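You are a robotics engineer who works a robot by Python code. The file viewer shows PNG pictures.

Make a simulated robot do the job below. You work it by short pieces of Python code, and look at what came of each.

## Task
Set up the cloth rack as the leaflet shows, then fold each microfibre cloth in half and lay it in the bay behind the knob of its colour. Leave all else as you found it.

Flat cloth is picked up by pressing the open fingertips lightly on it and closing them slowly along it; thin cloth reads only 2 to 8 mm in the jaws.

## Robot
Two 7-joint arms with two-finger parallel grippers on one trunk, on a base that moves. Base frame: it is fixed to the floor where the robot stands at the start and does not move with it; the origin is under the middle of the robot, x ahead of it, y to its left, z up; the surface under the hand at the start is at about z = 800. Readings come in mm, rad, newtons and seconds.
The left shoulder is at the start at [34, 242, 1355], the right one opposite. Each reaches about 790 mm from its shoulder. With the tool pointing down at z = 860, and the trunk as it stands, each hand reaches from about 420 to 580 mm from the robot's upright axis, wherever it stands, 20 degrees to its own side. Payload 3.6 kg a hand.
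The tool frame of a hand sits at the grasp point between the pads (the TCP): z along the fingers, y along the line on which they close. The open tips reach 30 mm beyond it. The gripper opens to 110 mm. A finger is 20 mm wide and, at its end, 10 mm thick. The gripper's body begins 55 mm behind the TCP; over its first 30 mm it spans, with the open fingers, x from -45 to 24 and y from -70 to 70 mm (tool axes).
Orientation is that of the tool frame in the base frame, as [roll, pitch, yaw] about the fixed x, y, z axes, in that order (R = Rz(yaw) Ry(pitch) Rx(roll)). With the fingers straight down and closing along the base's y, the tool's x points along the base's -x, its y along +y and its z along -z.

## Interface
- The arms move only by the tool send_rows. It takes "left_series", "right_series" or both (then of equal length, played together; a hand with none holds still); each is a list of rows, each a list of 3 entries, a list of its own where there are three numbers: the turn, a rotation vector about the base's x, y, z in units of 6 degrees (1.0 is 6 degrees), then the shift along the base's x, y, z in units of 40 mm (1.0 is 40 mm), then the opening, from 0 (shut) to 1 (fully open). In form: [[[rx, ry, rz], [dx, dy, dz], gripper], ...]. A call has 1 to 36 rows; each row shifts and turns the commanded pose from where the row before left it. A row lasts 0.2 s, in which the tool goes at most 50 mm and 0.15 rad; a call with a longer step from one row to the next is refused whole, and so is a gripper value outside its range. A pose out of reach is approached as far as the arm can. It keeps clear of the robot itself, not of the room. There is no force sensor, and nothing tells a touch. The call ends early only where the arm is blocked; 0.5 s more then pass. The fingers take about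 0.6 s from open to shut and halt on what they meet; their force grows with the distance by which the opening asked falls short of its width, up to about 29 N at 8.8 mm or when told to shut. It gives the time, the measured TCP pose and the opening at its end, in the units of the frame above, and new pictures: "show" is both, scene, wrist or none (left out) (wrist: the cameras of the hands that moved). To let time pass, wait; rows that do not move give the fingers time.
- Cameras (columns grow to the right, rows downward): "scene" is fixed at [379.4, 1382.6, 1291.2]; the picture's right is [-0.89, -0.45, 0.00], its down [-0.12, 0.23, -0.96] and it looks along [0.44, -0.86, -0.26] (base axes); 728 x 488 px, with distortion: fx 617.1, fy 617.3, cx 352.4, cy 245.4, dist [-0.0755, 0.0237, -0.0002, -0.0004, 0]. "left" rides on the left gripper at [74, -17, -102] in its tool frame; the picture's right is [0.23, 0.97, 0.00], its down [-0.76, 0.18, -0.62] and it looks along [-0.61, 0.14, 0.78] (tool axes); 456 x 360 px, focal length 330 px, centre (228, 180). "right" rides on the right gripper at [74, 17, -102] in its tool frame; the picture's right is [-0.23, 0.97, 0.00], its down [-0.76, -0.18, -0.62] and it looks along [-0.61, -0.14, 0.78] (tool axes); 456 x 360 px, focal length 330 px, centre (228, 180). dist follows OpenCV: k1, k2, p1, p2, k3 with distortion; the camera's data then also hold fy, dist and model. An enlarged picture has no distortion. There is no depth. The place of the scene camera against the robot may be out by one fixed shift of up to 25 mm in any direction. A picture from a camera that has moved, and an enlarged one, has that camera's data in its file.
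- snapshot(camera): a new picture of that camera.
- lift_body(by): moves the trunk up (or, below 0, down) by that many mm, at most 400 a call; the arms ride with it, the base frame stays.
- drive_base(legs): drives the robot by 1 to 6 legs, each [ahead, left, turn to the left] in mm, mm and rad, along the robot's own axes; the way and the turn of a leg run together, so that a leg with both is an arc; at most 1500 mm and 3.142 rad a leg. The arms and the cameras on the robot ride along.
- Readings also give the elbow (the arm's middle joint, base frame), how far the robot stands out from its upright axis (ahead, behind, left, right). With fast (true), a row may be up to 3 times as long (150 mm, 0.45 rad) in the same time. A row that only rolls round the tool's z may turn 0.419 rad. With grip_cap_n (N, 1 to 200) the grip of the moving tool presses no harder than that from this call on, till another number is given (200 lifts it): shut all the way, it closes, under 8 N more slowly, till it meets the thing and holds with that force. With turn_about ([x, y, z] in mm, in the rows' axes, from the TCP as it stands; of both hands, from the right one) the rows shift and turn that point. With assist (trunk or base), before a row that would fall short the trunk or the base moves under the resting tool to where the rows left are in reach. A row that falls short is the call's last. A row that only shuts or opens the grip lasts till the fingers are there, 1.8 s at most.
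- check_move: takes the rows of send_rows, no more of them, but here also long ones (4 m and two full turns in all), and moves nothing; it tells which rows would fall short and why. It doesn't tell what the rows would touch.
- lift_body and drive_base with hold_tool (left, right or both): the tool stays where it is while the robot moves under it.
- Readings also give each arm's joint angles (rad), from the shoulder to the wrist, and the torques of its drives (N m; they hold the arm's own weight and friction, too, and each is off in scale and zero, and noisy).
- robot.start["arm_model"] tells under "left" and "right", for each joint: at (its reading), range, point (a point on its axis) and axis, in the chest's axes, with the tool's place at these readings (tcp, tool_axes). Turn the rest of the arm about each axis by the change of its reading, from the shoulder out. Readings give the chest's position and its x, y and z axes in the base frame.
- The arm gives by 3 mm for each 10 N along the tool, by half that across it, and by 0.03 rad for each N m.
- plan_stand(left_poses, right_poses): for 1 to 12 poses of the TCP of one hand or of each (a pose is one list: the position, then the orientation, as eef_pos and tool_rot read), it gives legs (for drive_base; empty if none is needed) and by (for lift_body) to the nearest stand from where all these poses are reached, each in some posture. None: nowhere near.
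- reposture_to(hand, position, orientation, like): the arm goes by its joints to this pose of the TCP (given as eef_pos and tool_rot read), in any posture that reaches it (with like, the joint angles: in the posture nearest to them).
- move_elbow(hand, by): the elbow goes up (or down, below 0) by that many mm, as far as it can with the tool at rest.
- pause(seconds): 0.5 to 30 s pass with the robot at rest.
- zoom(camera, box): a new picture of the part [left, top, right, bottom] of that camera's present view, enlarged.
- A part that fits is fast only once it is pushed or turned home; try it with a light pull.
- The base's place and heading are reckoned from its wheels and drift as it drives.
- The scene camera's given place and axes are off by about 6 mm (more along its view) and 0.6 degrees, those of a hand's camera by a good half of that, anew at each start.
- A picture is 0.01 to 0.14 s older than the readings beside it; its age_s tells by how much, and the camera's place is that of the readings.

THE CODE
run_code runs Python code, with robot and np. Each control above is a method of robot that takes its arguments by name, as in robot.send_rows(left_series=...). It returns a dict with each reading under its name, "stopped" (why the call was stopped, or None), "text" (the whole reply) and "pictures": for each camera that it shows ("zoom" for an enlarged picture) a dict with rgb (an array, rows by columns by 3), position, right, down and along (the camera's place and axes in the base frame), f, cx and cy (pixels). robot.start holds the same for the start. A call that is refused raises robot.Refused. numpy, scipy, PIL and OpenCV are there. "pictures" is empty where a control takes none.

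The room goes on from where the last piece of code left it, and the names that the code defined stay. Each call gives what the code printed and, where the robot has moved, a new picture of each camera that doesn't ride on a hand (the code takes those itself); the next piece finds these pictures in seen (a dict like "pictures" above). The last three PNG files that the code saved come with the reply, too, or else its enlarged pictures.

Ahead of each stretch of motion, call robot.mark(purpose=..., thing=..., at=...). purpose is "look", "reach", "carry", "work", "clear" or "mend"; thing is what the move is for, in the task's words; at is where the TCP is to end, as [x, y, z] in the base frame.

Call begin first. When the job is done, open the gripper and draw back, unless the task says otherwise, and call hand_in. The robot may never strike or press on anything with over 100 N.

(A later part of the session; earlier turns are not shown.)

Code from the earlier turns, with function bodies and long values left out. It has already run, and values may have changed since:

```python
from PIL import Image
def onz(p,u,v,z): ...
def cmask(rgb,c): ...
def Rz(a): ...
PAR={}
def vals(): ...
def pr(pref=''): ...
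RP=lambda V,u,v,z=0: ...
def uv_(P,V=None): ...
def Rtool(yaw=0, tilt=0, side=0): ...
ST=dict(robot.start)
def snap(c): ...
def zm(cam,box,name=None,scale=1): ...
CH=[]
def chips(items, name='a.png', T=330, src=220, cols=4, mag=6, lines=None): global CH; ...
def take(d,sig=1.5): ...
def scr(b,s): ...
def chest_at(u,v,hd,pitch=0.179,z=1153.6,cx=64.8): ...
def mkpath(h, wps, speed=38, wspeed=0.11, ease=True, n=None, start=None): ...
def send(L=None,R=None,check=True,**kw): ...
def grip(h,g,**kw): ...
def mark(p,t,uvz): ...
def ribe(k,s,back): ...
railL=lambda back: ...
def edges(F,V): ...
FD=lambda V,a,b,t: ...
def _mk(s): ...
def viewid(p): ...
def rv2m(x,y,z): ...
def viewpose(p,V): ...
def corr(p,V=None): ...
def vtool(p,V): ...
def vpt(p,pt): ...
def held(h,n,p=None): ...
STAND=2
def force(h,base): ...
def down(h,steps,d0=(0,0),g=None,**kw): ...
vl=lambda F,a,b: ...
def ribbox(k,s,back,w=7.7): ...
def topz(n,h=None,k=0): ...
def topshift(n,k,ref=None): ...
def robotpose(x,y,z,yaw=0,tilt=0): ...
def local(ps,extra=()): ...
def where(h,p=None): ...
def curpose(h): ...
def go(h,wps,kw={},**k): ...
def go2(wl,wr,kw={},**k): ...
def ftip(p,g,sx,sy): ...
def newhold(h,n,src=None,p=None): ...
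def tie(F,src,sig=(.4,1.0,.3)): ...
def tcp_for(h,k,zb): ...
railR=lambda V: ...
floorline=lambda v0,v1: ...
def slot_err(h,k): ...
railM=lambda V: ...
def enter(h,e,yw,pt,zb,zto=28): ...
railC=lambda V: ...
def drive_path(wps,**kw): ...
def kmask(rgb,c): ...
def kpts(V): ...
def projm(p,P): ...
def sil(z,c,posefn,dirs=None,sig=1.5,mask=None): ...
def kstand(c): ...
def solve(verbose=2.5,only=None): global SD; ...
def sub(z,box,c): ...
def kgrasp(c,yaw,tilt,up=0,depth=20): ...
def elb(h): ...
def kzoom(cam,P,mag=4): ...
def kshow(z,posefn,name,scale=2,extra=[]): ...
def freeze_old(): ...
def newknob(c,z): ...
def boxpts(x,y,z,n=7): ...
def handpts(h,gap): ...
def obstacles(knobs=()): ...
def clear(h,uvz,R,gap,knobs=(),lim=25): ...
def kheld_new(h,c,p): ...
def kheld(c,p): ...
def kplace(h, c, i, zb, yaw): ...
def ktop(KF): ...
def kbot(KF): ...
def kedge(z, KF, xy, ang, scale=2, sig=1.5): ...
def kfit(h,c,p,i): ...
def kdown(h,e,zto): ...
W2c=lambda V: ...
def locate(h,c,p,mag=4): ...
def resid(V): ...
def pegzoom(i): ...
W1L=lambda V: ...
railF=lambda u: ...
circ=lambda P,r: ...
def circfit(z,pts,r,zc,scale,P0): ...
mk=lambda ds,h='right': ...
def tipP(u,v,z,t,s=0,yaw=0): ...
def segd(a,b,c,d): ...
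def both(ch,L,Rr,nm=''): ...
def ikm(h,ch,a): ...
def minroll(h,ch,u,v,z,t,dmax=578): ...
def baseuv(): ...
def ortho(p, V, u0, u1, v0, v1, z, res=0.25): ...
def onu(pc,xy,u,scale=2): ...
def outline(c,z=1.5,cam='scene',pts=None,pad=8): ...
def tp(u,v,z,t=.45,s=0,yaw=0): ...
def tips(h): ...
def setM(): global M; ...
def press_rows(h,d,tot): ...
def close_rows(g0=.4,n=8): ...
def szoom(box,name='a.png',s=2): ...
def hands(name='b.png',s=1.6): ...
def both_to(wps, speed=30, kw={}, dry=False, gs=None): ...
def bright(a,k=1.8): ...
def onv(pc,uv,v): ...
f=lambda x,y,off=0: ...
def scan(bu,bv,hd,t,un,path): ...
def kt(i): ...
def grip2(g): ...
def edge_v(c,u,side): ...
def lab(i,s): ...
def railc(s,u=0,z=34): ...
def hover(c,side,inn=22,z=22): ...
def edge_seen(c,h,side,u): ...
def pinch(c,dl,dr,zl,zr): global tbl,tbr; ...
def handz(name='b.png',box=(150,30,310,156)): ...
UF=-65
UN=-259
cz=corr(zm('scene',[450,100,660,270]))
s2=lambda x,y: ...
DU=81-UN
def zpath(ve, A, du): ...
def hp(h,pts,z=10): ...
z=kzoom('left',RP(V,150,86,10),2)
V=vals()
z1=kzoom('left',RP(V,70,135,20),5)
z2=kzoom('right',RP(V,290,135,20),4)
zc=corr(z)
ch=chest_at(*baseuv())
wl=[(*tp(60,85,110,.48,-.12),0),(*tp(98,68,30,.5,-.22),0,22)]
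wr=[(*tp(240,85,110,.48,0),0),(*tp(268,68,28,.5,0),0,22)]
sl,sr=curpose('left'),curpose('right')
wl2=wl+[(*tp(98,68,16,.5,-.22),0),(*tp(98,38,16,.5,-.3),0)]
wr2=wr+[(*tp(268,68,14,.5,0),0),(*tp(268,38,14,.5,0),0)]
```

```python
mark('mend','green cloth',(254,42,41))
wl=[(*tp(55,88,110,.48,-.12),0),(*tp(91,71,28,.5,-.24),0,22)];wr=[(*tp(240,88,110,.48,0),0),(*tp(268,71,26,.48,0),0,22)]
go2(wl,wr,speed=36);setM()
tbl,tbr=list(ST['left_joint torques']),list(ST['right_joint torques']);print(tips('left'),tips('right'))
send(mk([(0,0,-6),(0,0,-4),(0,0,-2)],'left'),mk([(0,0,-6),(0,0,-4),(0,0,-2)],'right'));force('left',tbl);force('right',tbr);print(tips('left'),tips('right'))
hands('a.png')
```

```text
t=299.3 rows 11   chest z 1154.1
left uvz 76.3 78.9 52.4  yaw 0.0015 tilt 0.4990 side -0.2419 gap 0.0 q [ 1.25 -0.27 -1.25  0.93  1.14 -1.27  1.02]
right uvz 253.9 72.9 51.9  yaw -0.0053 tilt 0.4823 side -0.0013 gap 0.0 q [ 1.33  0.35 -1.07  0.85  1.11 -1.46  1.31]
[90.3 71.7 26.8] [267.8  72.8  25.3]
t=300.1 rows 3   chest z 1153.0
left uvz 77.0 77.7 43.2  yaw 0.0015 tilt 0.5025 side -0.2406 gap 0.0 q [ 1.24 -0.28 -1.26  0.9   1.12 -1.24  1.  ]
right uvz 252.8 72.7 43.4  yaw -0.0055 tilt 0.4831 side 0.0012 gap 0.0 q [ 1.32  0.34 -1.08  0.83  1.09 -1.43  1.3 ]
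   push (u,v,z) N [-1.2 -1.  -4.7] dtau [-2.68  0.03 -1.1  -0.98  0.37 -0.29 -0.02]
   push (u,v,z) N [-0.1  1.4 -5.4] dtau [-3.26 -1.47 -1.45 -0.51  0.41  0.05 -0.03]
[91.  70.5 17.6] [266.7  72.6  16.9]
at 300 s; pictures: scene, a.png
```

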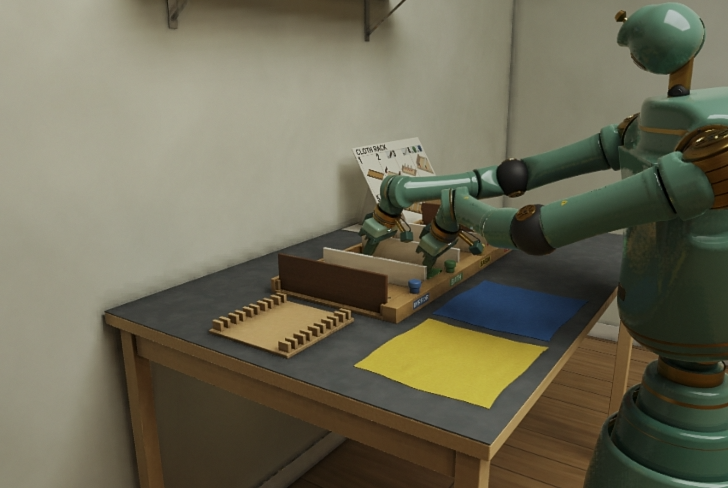

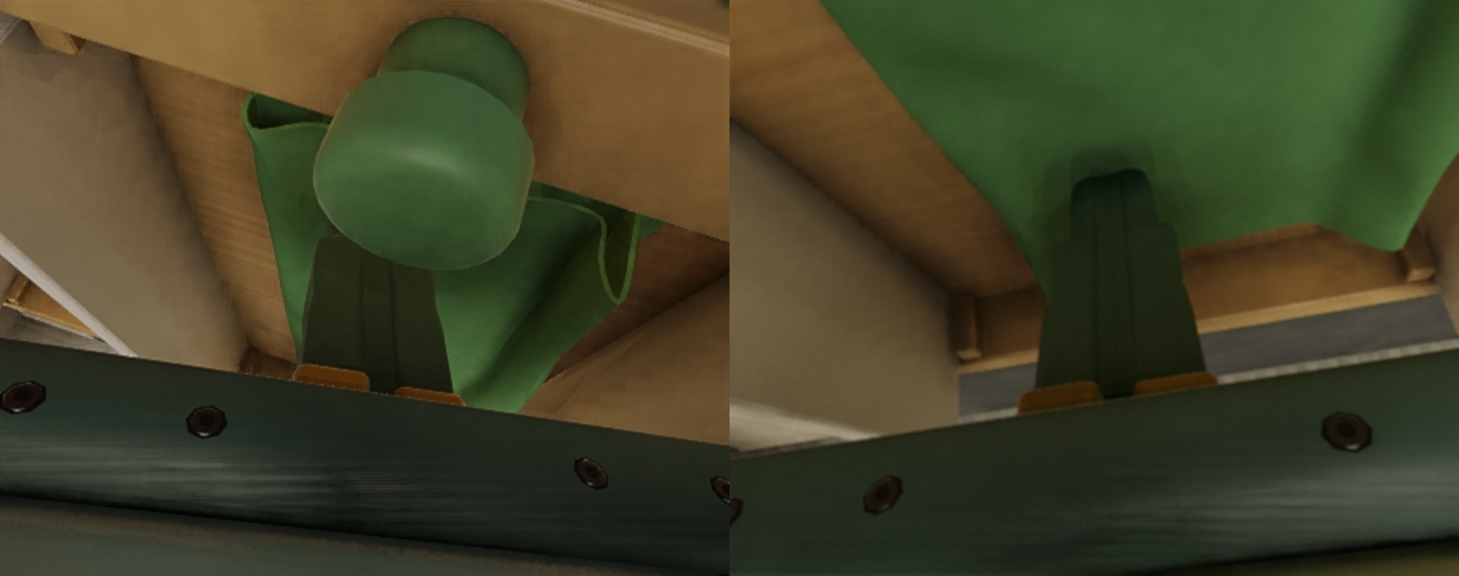

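```python
st=[(0,-3,0),(0,-4,0),(0,-4,0),(0,-4,0)]
send(mk(st,'left'),mk(st,'right'));force('left',tbl);force('right',tbr);print(tips('left'),tips('right'))
hands('a.png')
```

```text
t=301.2 rows 4   chest z 1152.8
left uvz 76.3 63.0 43.6  yaw 0.0003 tilt 0.5031 side -0.2380 gap 0.0 q [ 1.24 -0.33 -1.26  0.85  1.11 -1.23  1.  ]
right uvz 253.1 58.3 41.4  yaw -0.0063 tilt 0.4833 side -0.0004 gap 0.0 q [ 1.3   0.39 -1.07  0.89  1.1  -1.45  1.3 ]
   push (u,v,z) N [-0.4 -1.6 -6.1] dtau [-3.14  0.2  -1.4  -0.98  0.39 -0.25 -0.01]
   push (u,v,z) N [ 0.3 -0.6 -5.5] dtau [-3.75  0.88 -0.45 -0.78  0.28 -0.16  0.02]
[90.4 56.  18.1] [267.   58.2  14.8]
at 301 s; pictures: scene, a.png
```

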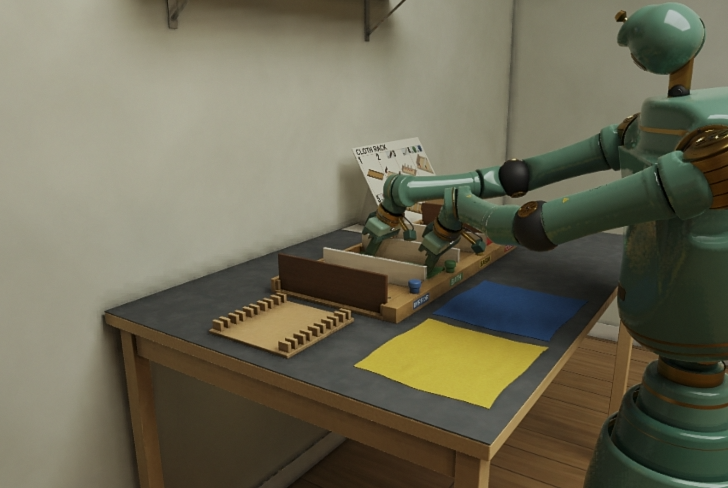

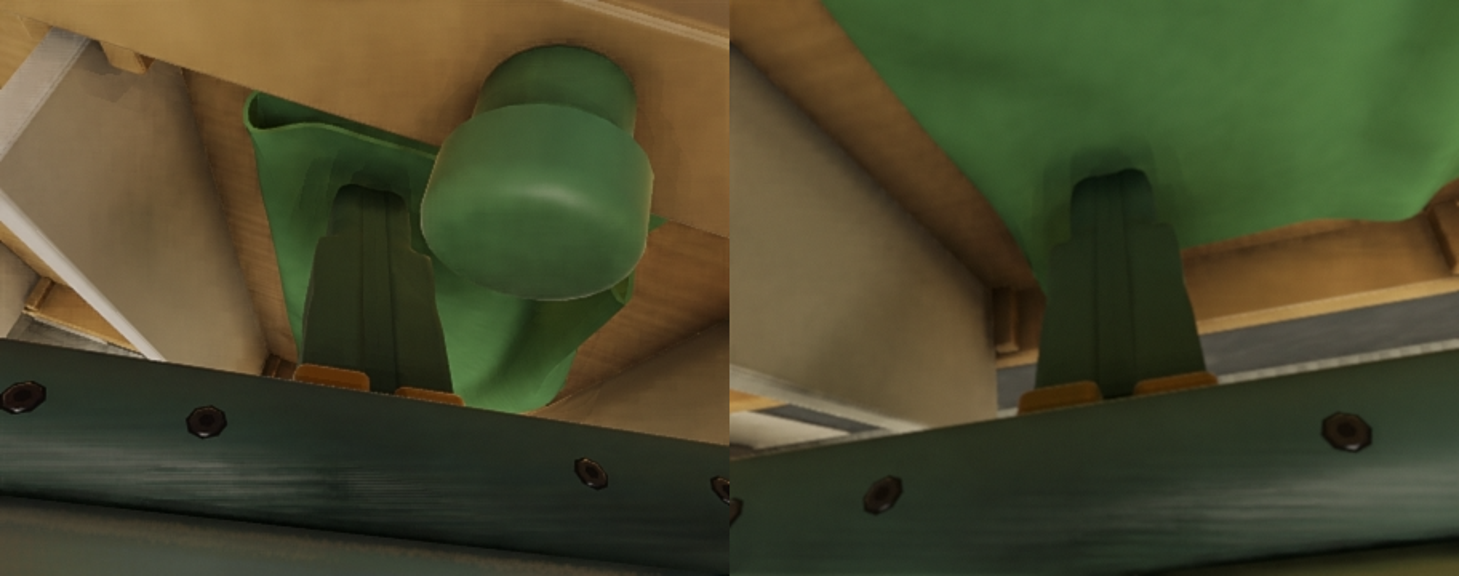

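```python
mark('mend','green cloth',(68,116,50))
wl=[(*tp(90,60,40,.5,-.22),0,14),(*tp(84,95,62,.5,-.08),.2,18),(*tp(80,116,58,.5,0),.27,14)]
wr=[(*tp(266,60,40,.48,0),0,14),(*tp(255,90,100,.48,.05),.2),(*tp(240,105,150,.48,.1),.39)]
go2(wl,wr,speed=30);print(tips('left'),tips('right'))
hands('a.png');V=vals()
z=kzoom('left',RP(V,75,120,20),3);Image.fromarray(bright(z['rgb'],1.6)).resize((912,720),Image.BICUBIC).save('b.png')
```

```text
t=303.6 rows 8   chest z 1152.0
left uvz 66.7 115.4 80.8  yaw 0.0037 tilt 0.4965 side -0.0047 gap 29.4 q [ 1.33 -0.23 -1.3   1.06  1.13 -1.58  1.3 ]
right uvz 226.5 100.3 174.9  yaw 0.0073 tilt 0.4727 side 0.0948 gap 43.0 q [ 1.45  0.42 -0.99  1.15  1.35 -1.8   1.49]
[ 81.  115.3  54.4] [240.1 103.3 148.4]
at 304 s; pictures: scene, a.png, b.png
```

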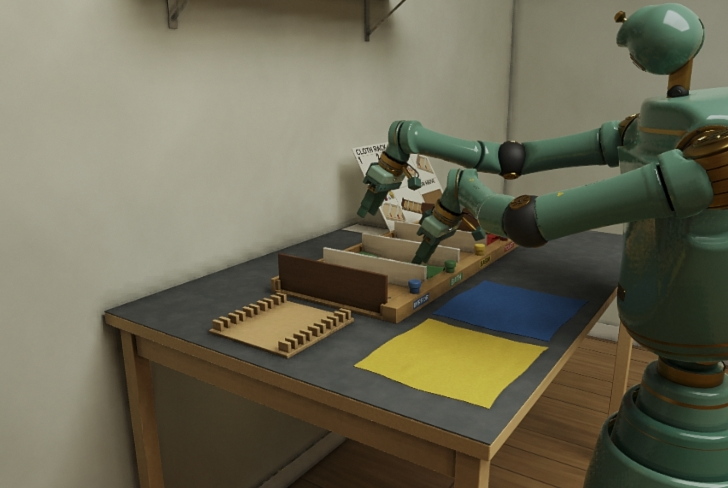

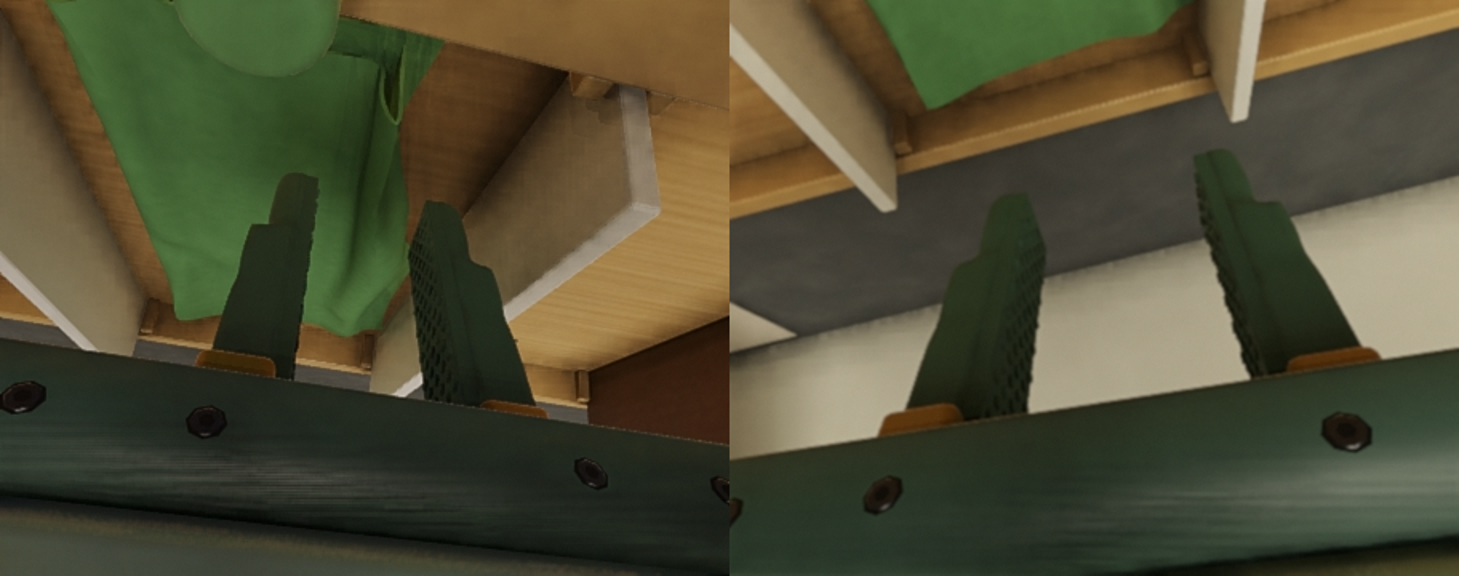

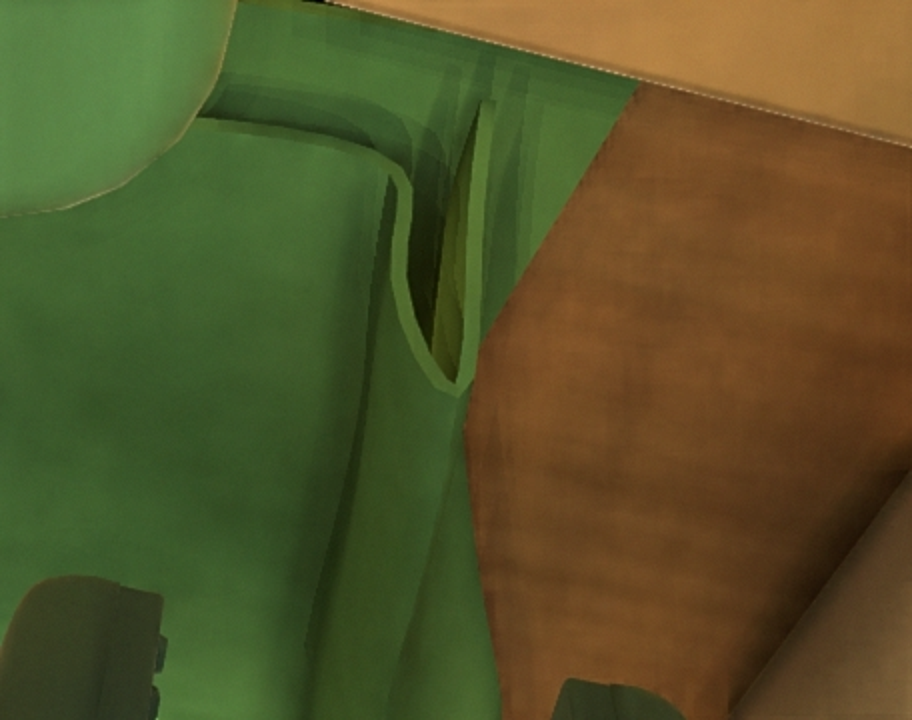

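```python
zc=corr(z)
for nm,xy,zz in(('apex',(457,393),31),('apex2',(390,700),28),('main foot',(398,175),12),('hem corner',(487,103),11),('bottom edge',(636,86),10),('bottom edge',(484,336),10),('hem',(465,430),11),('hem2',(502,715),11)):
    print(nm,uv_(onz(zc,*s2(*xy),V['zt']+zz)).round())
hp('left',[(408,240),(392,300),(378,328)],10);hp('left',[(50,8),(120,150),(177,315)],14)
```

```text
apex [ 66. 119.]
apex2 [114. 124.]
main foot [ 65. 112.]
hem corner [ 57. 117.]
bottom edge [ 54. 128.]
bottom edge [ 82. 124.]
hem [ 94. 125.]
hem2 [139. 142.]
left (408, 240) [167. 149.]
left (392, 300) [243. 160.]
left (378, 328) [297. 163.]
left (50, 8) [71. 19.]
left (120, 150) [134.  24.]
left (177, 315) [330.  21.]
at 304 s; pictures: none, as the robot has not moved
```

```python
go('left',[(*tp(79,120,25,.5,0),.25,16)]);grip('left',0)
go('left',[(*tp(79,125,35,.5,.06),0,8),(*tp(79,137,33,.5,.14),0,8),(*tp(79,136,25,.5,.14),0,8)])
grip('left',.2)
hands('a.png')
TILT=.45
wl=[(*tp(74,134,60,.5,.1),.2,18),(*tp(25,124,140,.48,0),.3),(*tp(-80,112,190,.42),.39)]
wr=[(*tp(238,105,155,.48,.08),.39,18),(*tp(205,108,172,.47,.04),.39,16),(*tp(114,112,190,.45),.39)]
mark('clear','green cloth',(-92,112,215))
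go2(wl,wr,speed=36)
V=vals();hands('b.png')
z=kzoom('left',RP(V,150,86,10),2);Image.fromarray(bright(z['rgb'],1.5)).resize((912,720),Image.BICUBIC).save('c.png')
```

```text
t=305.0 rows 4   chest z 1152.0
left uvz 62.9 121.5 53.1  yaw 0.0003 tilt 0.5007 side 0.0000 gap 27.8 q [ 1.28 -0.22 -1.33  1.05  1.08 -1.51  1.28]
t=305.6 rows 1   chest z 1152.0
left uvz 62.6 120.9 53.6  yaw 0.0001 tilt 0.5001 side -0.0000 gap 2.4 q [ 1.28 -0.22 -1.33  1.05  1.08 -1.51  1.28]
t=307.3 rows 6   chest z 1152.0
left uvz 64.1 130.8 50.3  yaw 0.0003 tilt 0.5035 side 0.1419 gap 2.4 q [ 1.29 -0.27 -1.37  1.    1.04 -1.62  1.37]
t=307.9 rows 1   chest z 1152.0
left uvz 63.7 131.0 49.8  yaw 0.0001 tilt 0.5028 side 0.1419 gap 21.4 q [ 1.29 -0.27 -1.37  1.    1.04 -1.62  1.37]
t=310.4 rows 10   chest z 1151.7
left uvz -92.0 111.8 219.4  yaw 0.0032 tilt 0.4188 side -0.0053 gap 42.5 q [ 1.58 -0.02 -1.29  1.86  1.87 -2.27  2.13]
right uvz 101.9 110.8 217.7  yaw -0.0048 tilt 0.4535 side 0.0044 gap 43.0 q [ 1.53  0.5  -1.14  1.66  1.78 -2.33  2.22]
at 310 s; pictures: scene, a.png, b.png, c.png
```

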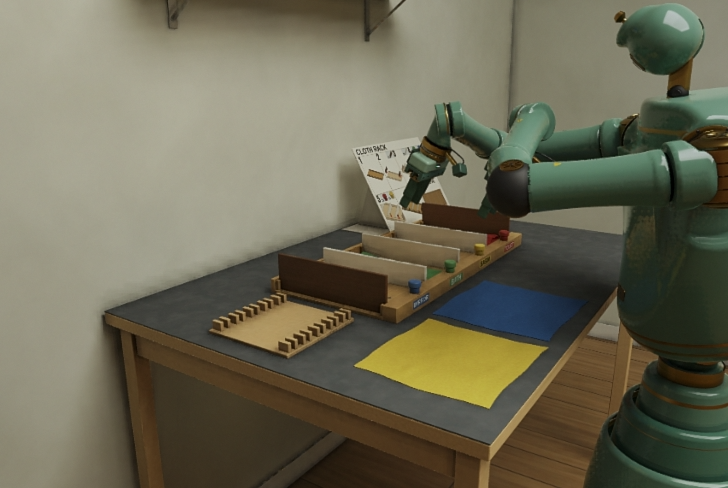

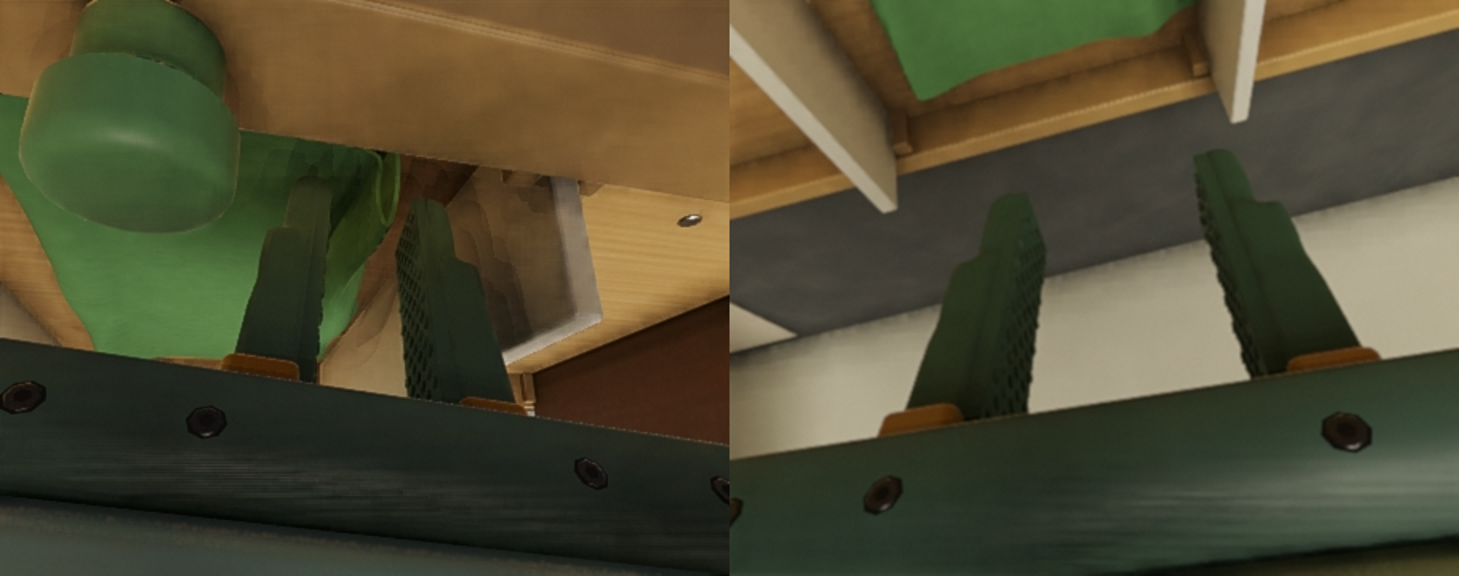

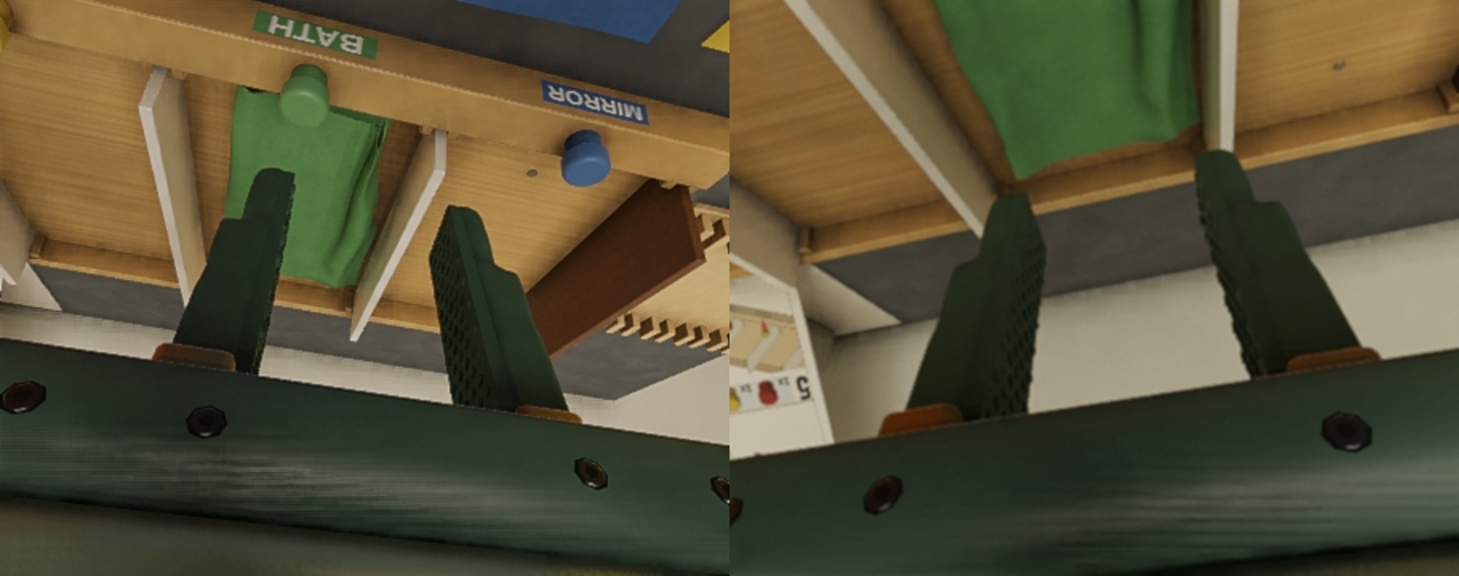

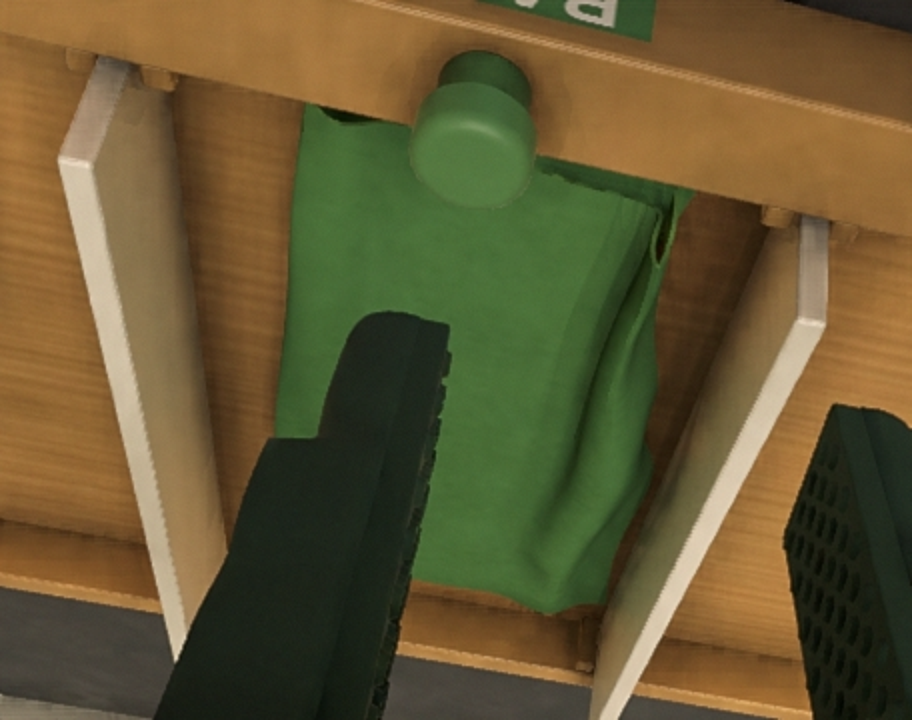

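```python
from scipy.ndimage import gaussian_filter as gf
g=cz['rgb'][100:390,195:500,1].astype(float)
m=cmask(cz['rgb'],'green')[100:390,195:500]
a=gf(g,1.5)-gf(g,10);a=np.clip(128+a*22,0,255)
b=np.clip((gf(g,1.0)-45)*4.5,0,255)
Image.fromarray(np.hstack([b,a]).astype(np.uint8)).resize((1464,696),Image.BICUBIC).save('a.png')
V=vals();o=ortho(snap('right'),V,150,335,0,175,12,res=.4);o2=ortho(z,V,30,335,0,175,12,res=.4)
Image.fromarray(bright(o2,1.6)).save('b.png')
```

```text
at 310 s; pictures: a.png, b.png
```

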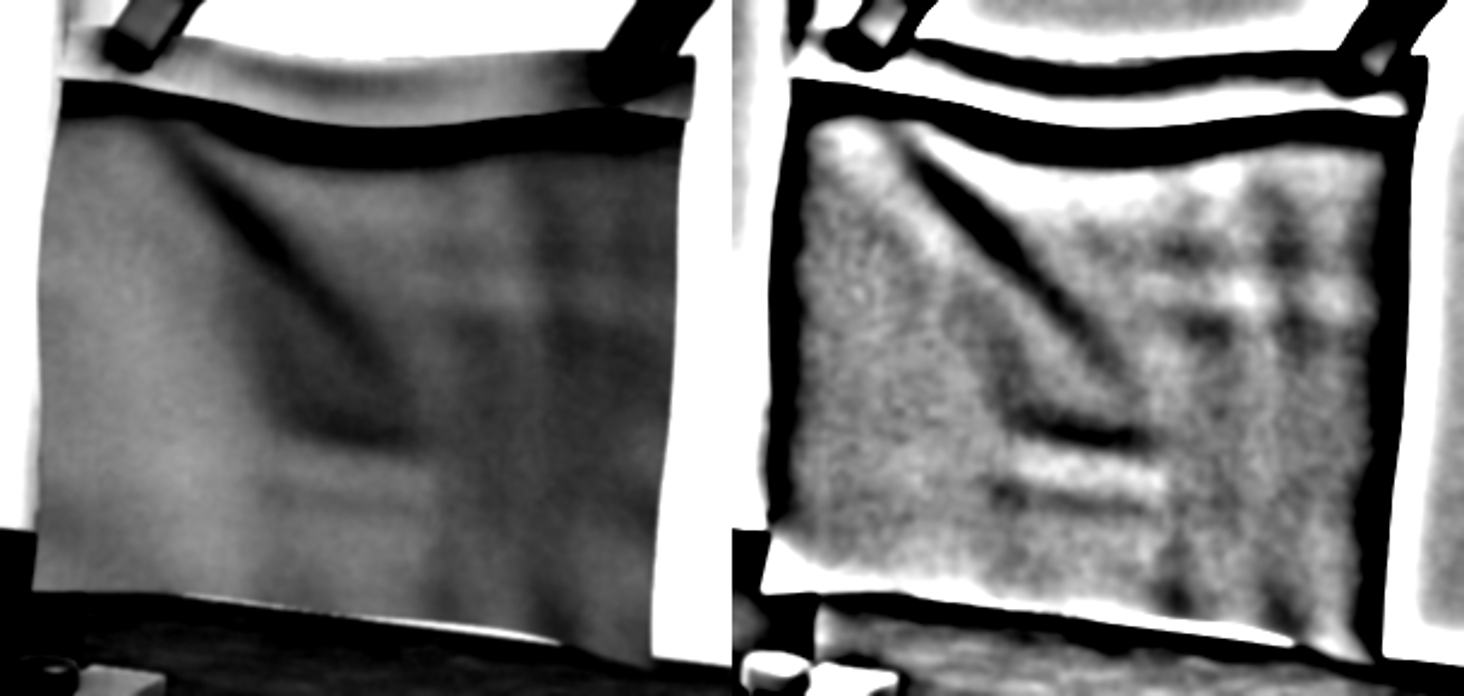

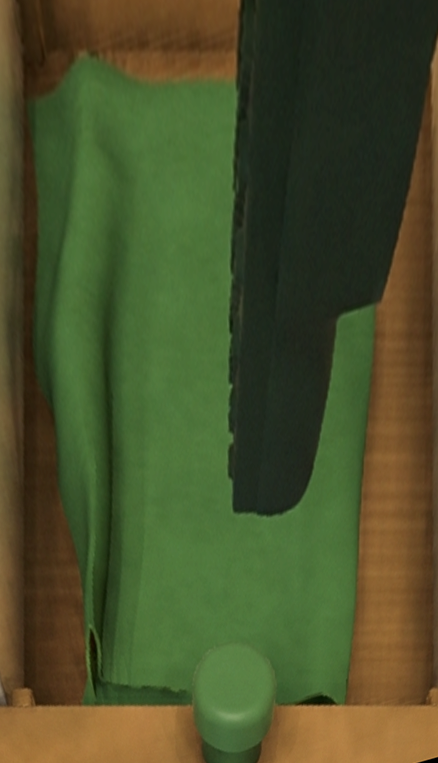

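```python
UN,UF=-258,-64
mark('reach','blue cloth',(-77,154,32))
r=drive_path([(-689,76,.405)]);print(baseuv(),tips('left'),tips('right'));setM()
freeze_old()
chips([('left','lab1-',lab(1,-1)),('left','lab1+',lab(1,1)),('left','lab0-',lab(0,-1)),('left','lab0+',lab(0,1)),('left','lab2+',lab(2,1)),('right','scrF',scr(0,1)),('right','scrB',scr(1,1)),('right','rib2',ribe(2,1,1))],'a.png',T=330,src=300,mag=4)
hands()
```

```text
[[-146.04  109.21   -0.  ]] goal 108.74876244438875 122.81792553380122 0.29401217282312536
t 312.4 stopped None
left [538.6, 155.6, 1015.4] [-3.136, 0.419, 3.037] gap 42.5 q [1.576, -0.019, -1.29, 1.861, 1.869, -2.265, 2.131] elbow [424.9, 434.7, 1101.6]
right [729.1, 133.2, 1017.3] [3.138, 0.453, 3.029] gap 43.0 q [1.531, 0.503, -1.136, 1.663, 1.787, -2.328, 2.218] elbow [569.5, -120.9, 1099.1]
base [109.7, 123.9, 0.301] chest [172.0, 141.4, 1153.1] [0.939, 0.2925, -0.181] out [628.0, 317.0, 300.0, 443.0] [-266.0, 498.0]
[]
[-688.17   77.18    0.41] [-253.3  155.4  189.3] [-60.6 156.8 190.7]
at 312 s; pictures: scene, a.png, b.png
```

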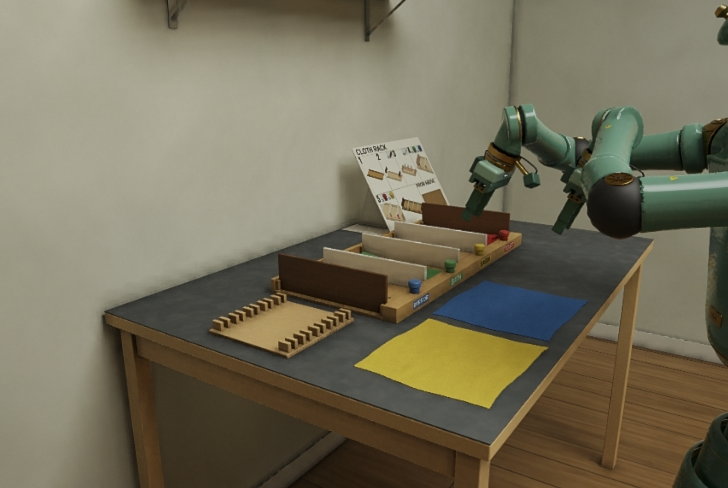

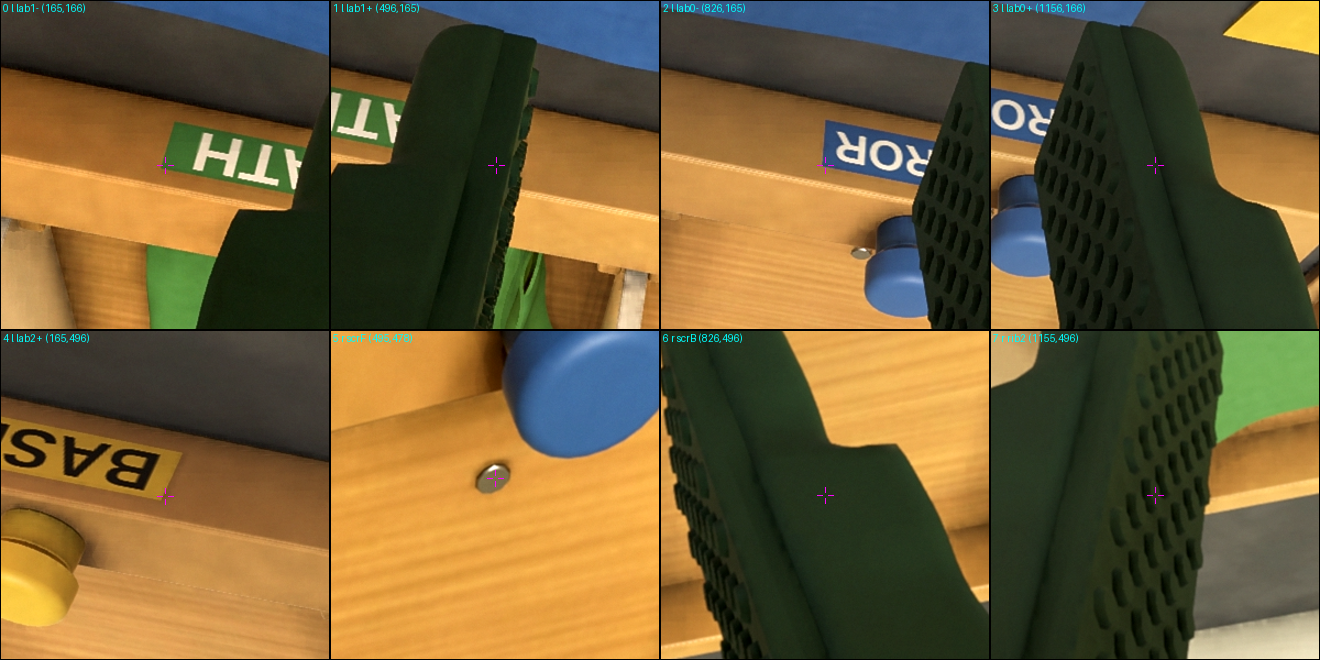

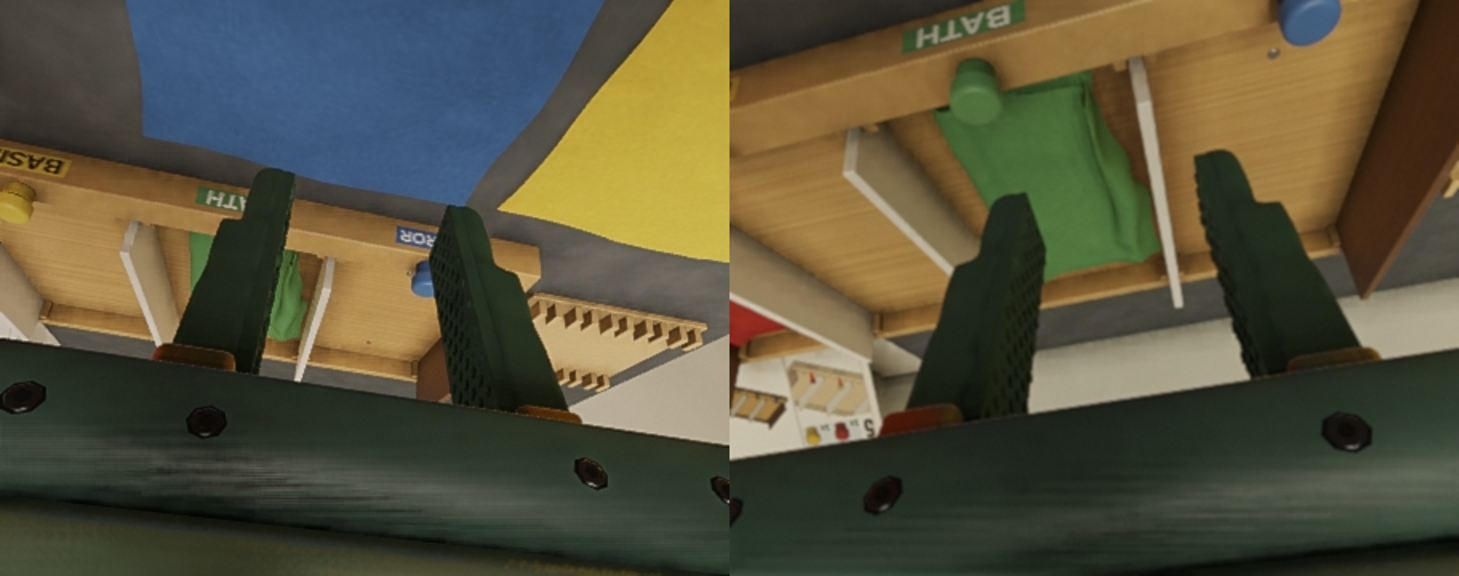

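```python
take({0:(161,167),2:(823,165),4:(164,499),5:(493,478)},sig=2.5)
solve(9,only=local([CH[0]['z'],CH[5]['z']]));pr('s%d_'%STAND);setM()
OP=.385
go2([(*tp(UN,156,22),OP)],[(*tp(UF,153.5,22),OP)],speed=32);print(tips('left'),tips('right'))
tl,tr=tips('left'),tips('right')
pinch('blue',(0,156-tl[1]),(0,153.5-tr[1]),20.3,20.3)
szoom([425,225,625,355],'a.png');handz()
```

```text
rms 0.226
s10_x=2.9±1.1; s10_y=4.8±4.2; s10_a=-0.02419±0.0054
t=314.4 rows 8   chest z 1153.3
left uvz -272.1 158.7 51.0  yaw 0.0024 tilt 0.4458 side -0.0008 gap 42.5 q [ 1.18  0.04 -1.47  1.82  1.25 -1.99  1.89]
right uvz -76.6 154.4 47.8  yaw 0.0035 tilt 0.4510 side 0.0008 gap 43.0 q [ 1.19  0.5  -1.18  1.6   1.26 -1.92  1.98]
[-259.2  158.7   23.9] [-63.6 154.4  20.8]
t=315.9 rows 4   chest z 1151.9
left uvz -270.9 155.9 34.1  yaw 0.0009 tilt 0.4591 side 0.0015 gap 42.5 q [ 1.15  0.04 -1.5   1.78  1.17 -1.93  1.86]
right uvz -76.1 151.9 33.7  yaw 0.0032 tilt 0.4528 side -0.0028 gap 41.2 q [ 1.16  0.5  -1.19  1.57  1.21 -1.87  1.96]
   push (u,v,z) N [-3.6 -1.3 -8. ] dtau [-3.31  0.23 -3.24 -1.21  1.38  0.46  0.14]
   push (u,v,z) N [-3.5 -1.1 -7.5] dtau [-5.31  0.   -2.43 -0.28  1.12  0.27  0.06]
t=320.1 rows 10   chest z 1151.8
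left uvz -272.1 154.9 33.3  yaw -0.0016 tilt 0.4557 side 0.0027 gap 2.1 q [ 1.15  0.04 -1.5   1.78  1.18 -1.94  1.86]
right uvz -76.0 152.0 33.3  yaw -0.0051 tilt 0.4550 side 0.0054 gap 2.1 q [ 1.16  0.49 -1.19  1.58  1.21 -1.87  1.96]
[-258.9  155.     6.4] [-62.8 152.1   6.4]
at 320 s; pictures: scene, a.png, b.png
```

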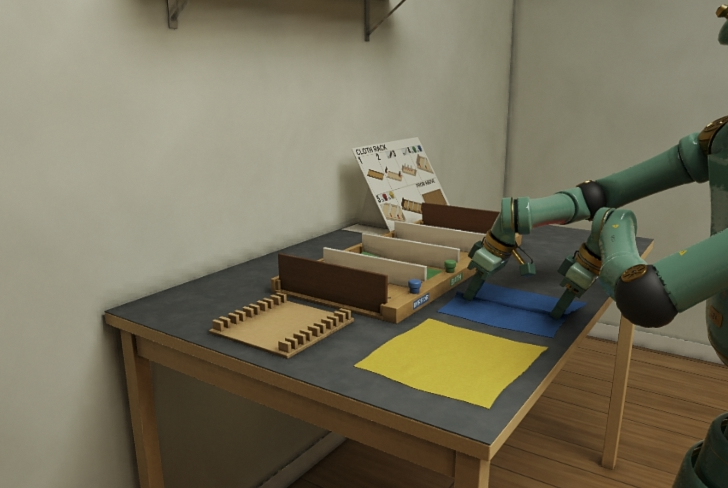

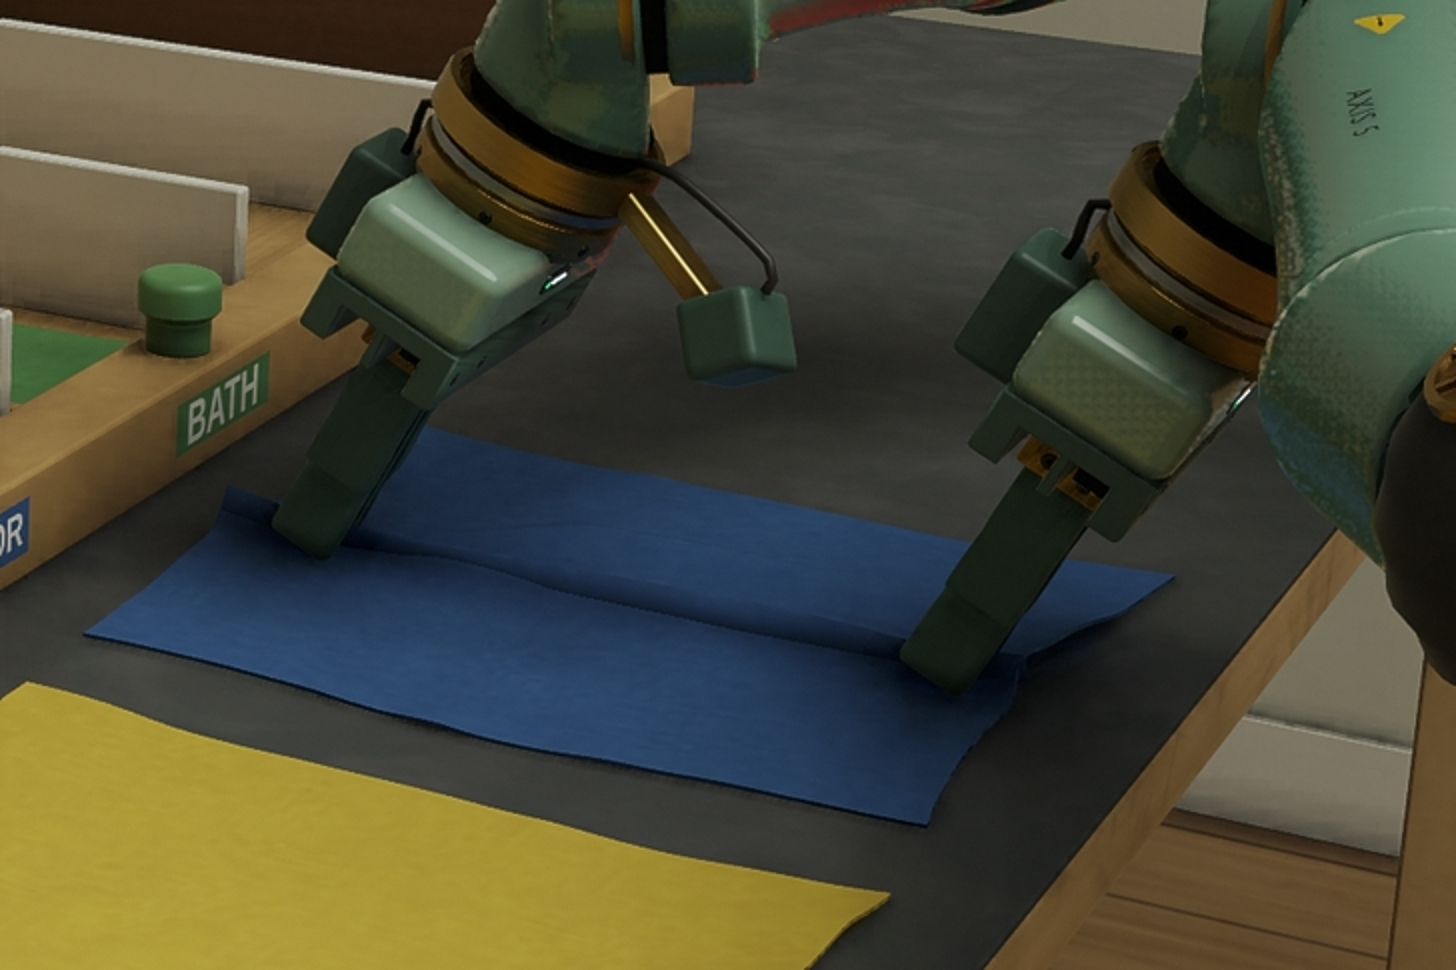

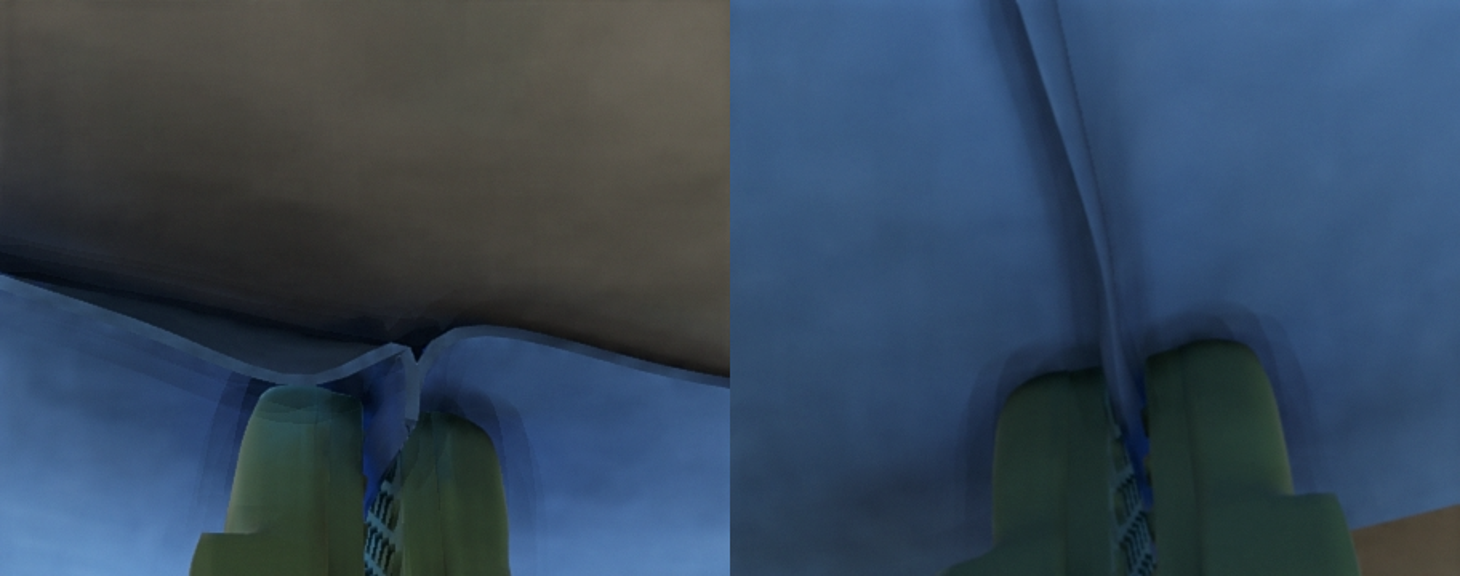

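```python
V=vals();zc=corr(zm('scene',[425,225,625,355]))
for nm,xy in(('far L',(84,634)),('near L',(928,824)),('near R',(1174,577)),('far R edge',(430,428))):print(nm,uv_(onz(zc,*s2(*xy),V['zt']+1.5)).round())
mark('work','blue cloth',(50,190,250))
TILT=.47
both_to([(0,154,25,0,0,11),(0,156,120,0,0,22),(50,175,200,0,.15,26),(120,192,225,0,.28,26)])
szoom([370,150,600,300],'a.png');hands()
```

```text
far L [-38. 257.]
near L [-286.  255.]
near R [-292.   31.]
far R edge [-49.  26.]
t=323.6 rows 15   chest z 1152.0
left uvz -151.2 190.3 248.2  yaw -0.0006 tilt 0.4621 side -0.0014 gap 2.1 q [ 1.54 -0.13 -1.07  1.4   1.62 -2.18  1.62]
right uvz 43.3 183.6 248.2  yaw 0.0034 tilt 0.4689 side 0.2774 gap 2.1 q [ 1.53  0.38 -0.87  1.15  1.45 -1.84  1.45]
[-138.   190.9  221.7] [ 56.1 191.8 222.4]
at 325 s; pictures: scene, a.png, b.png
```

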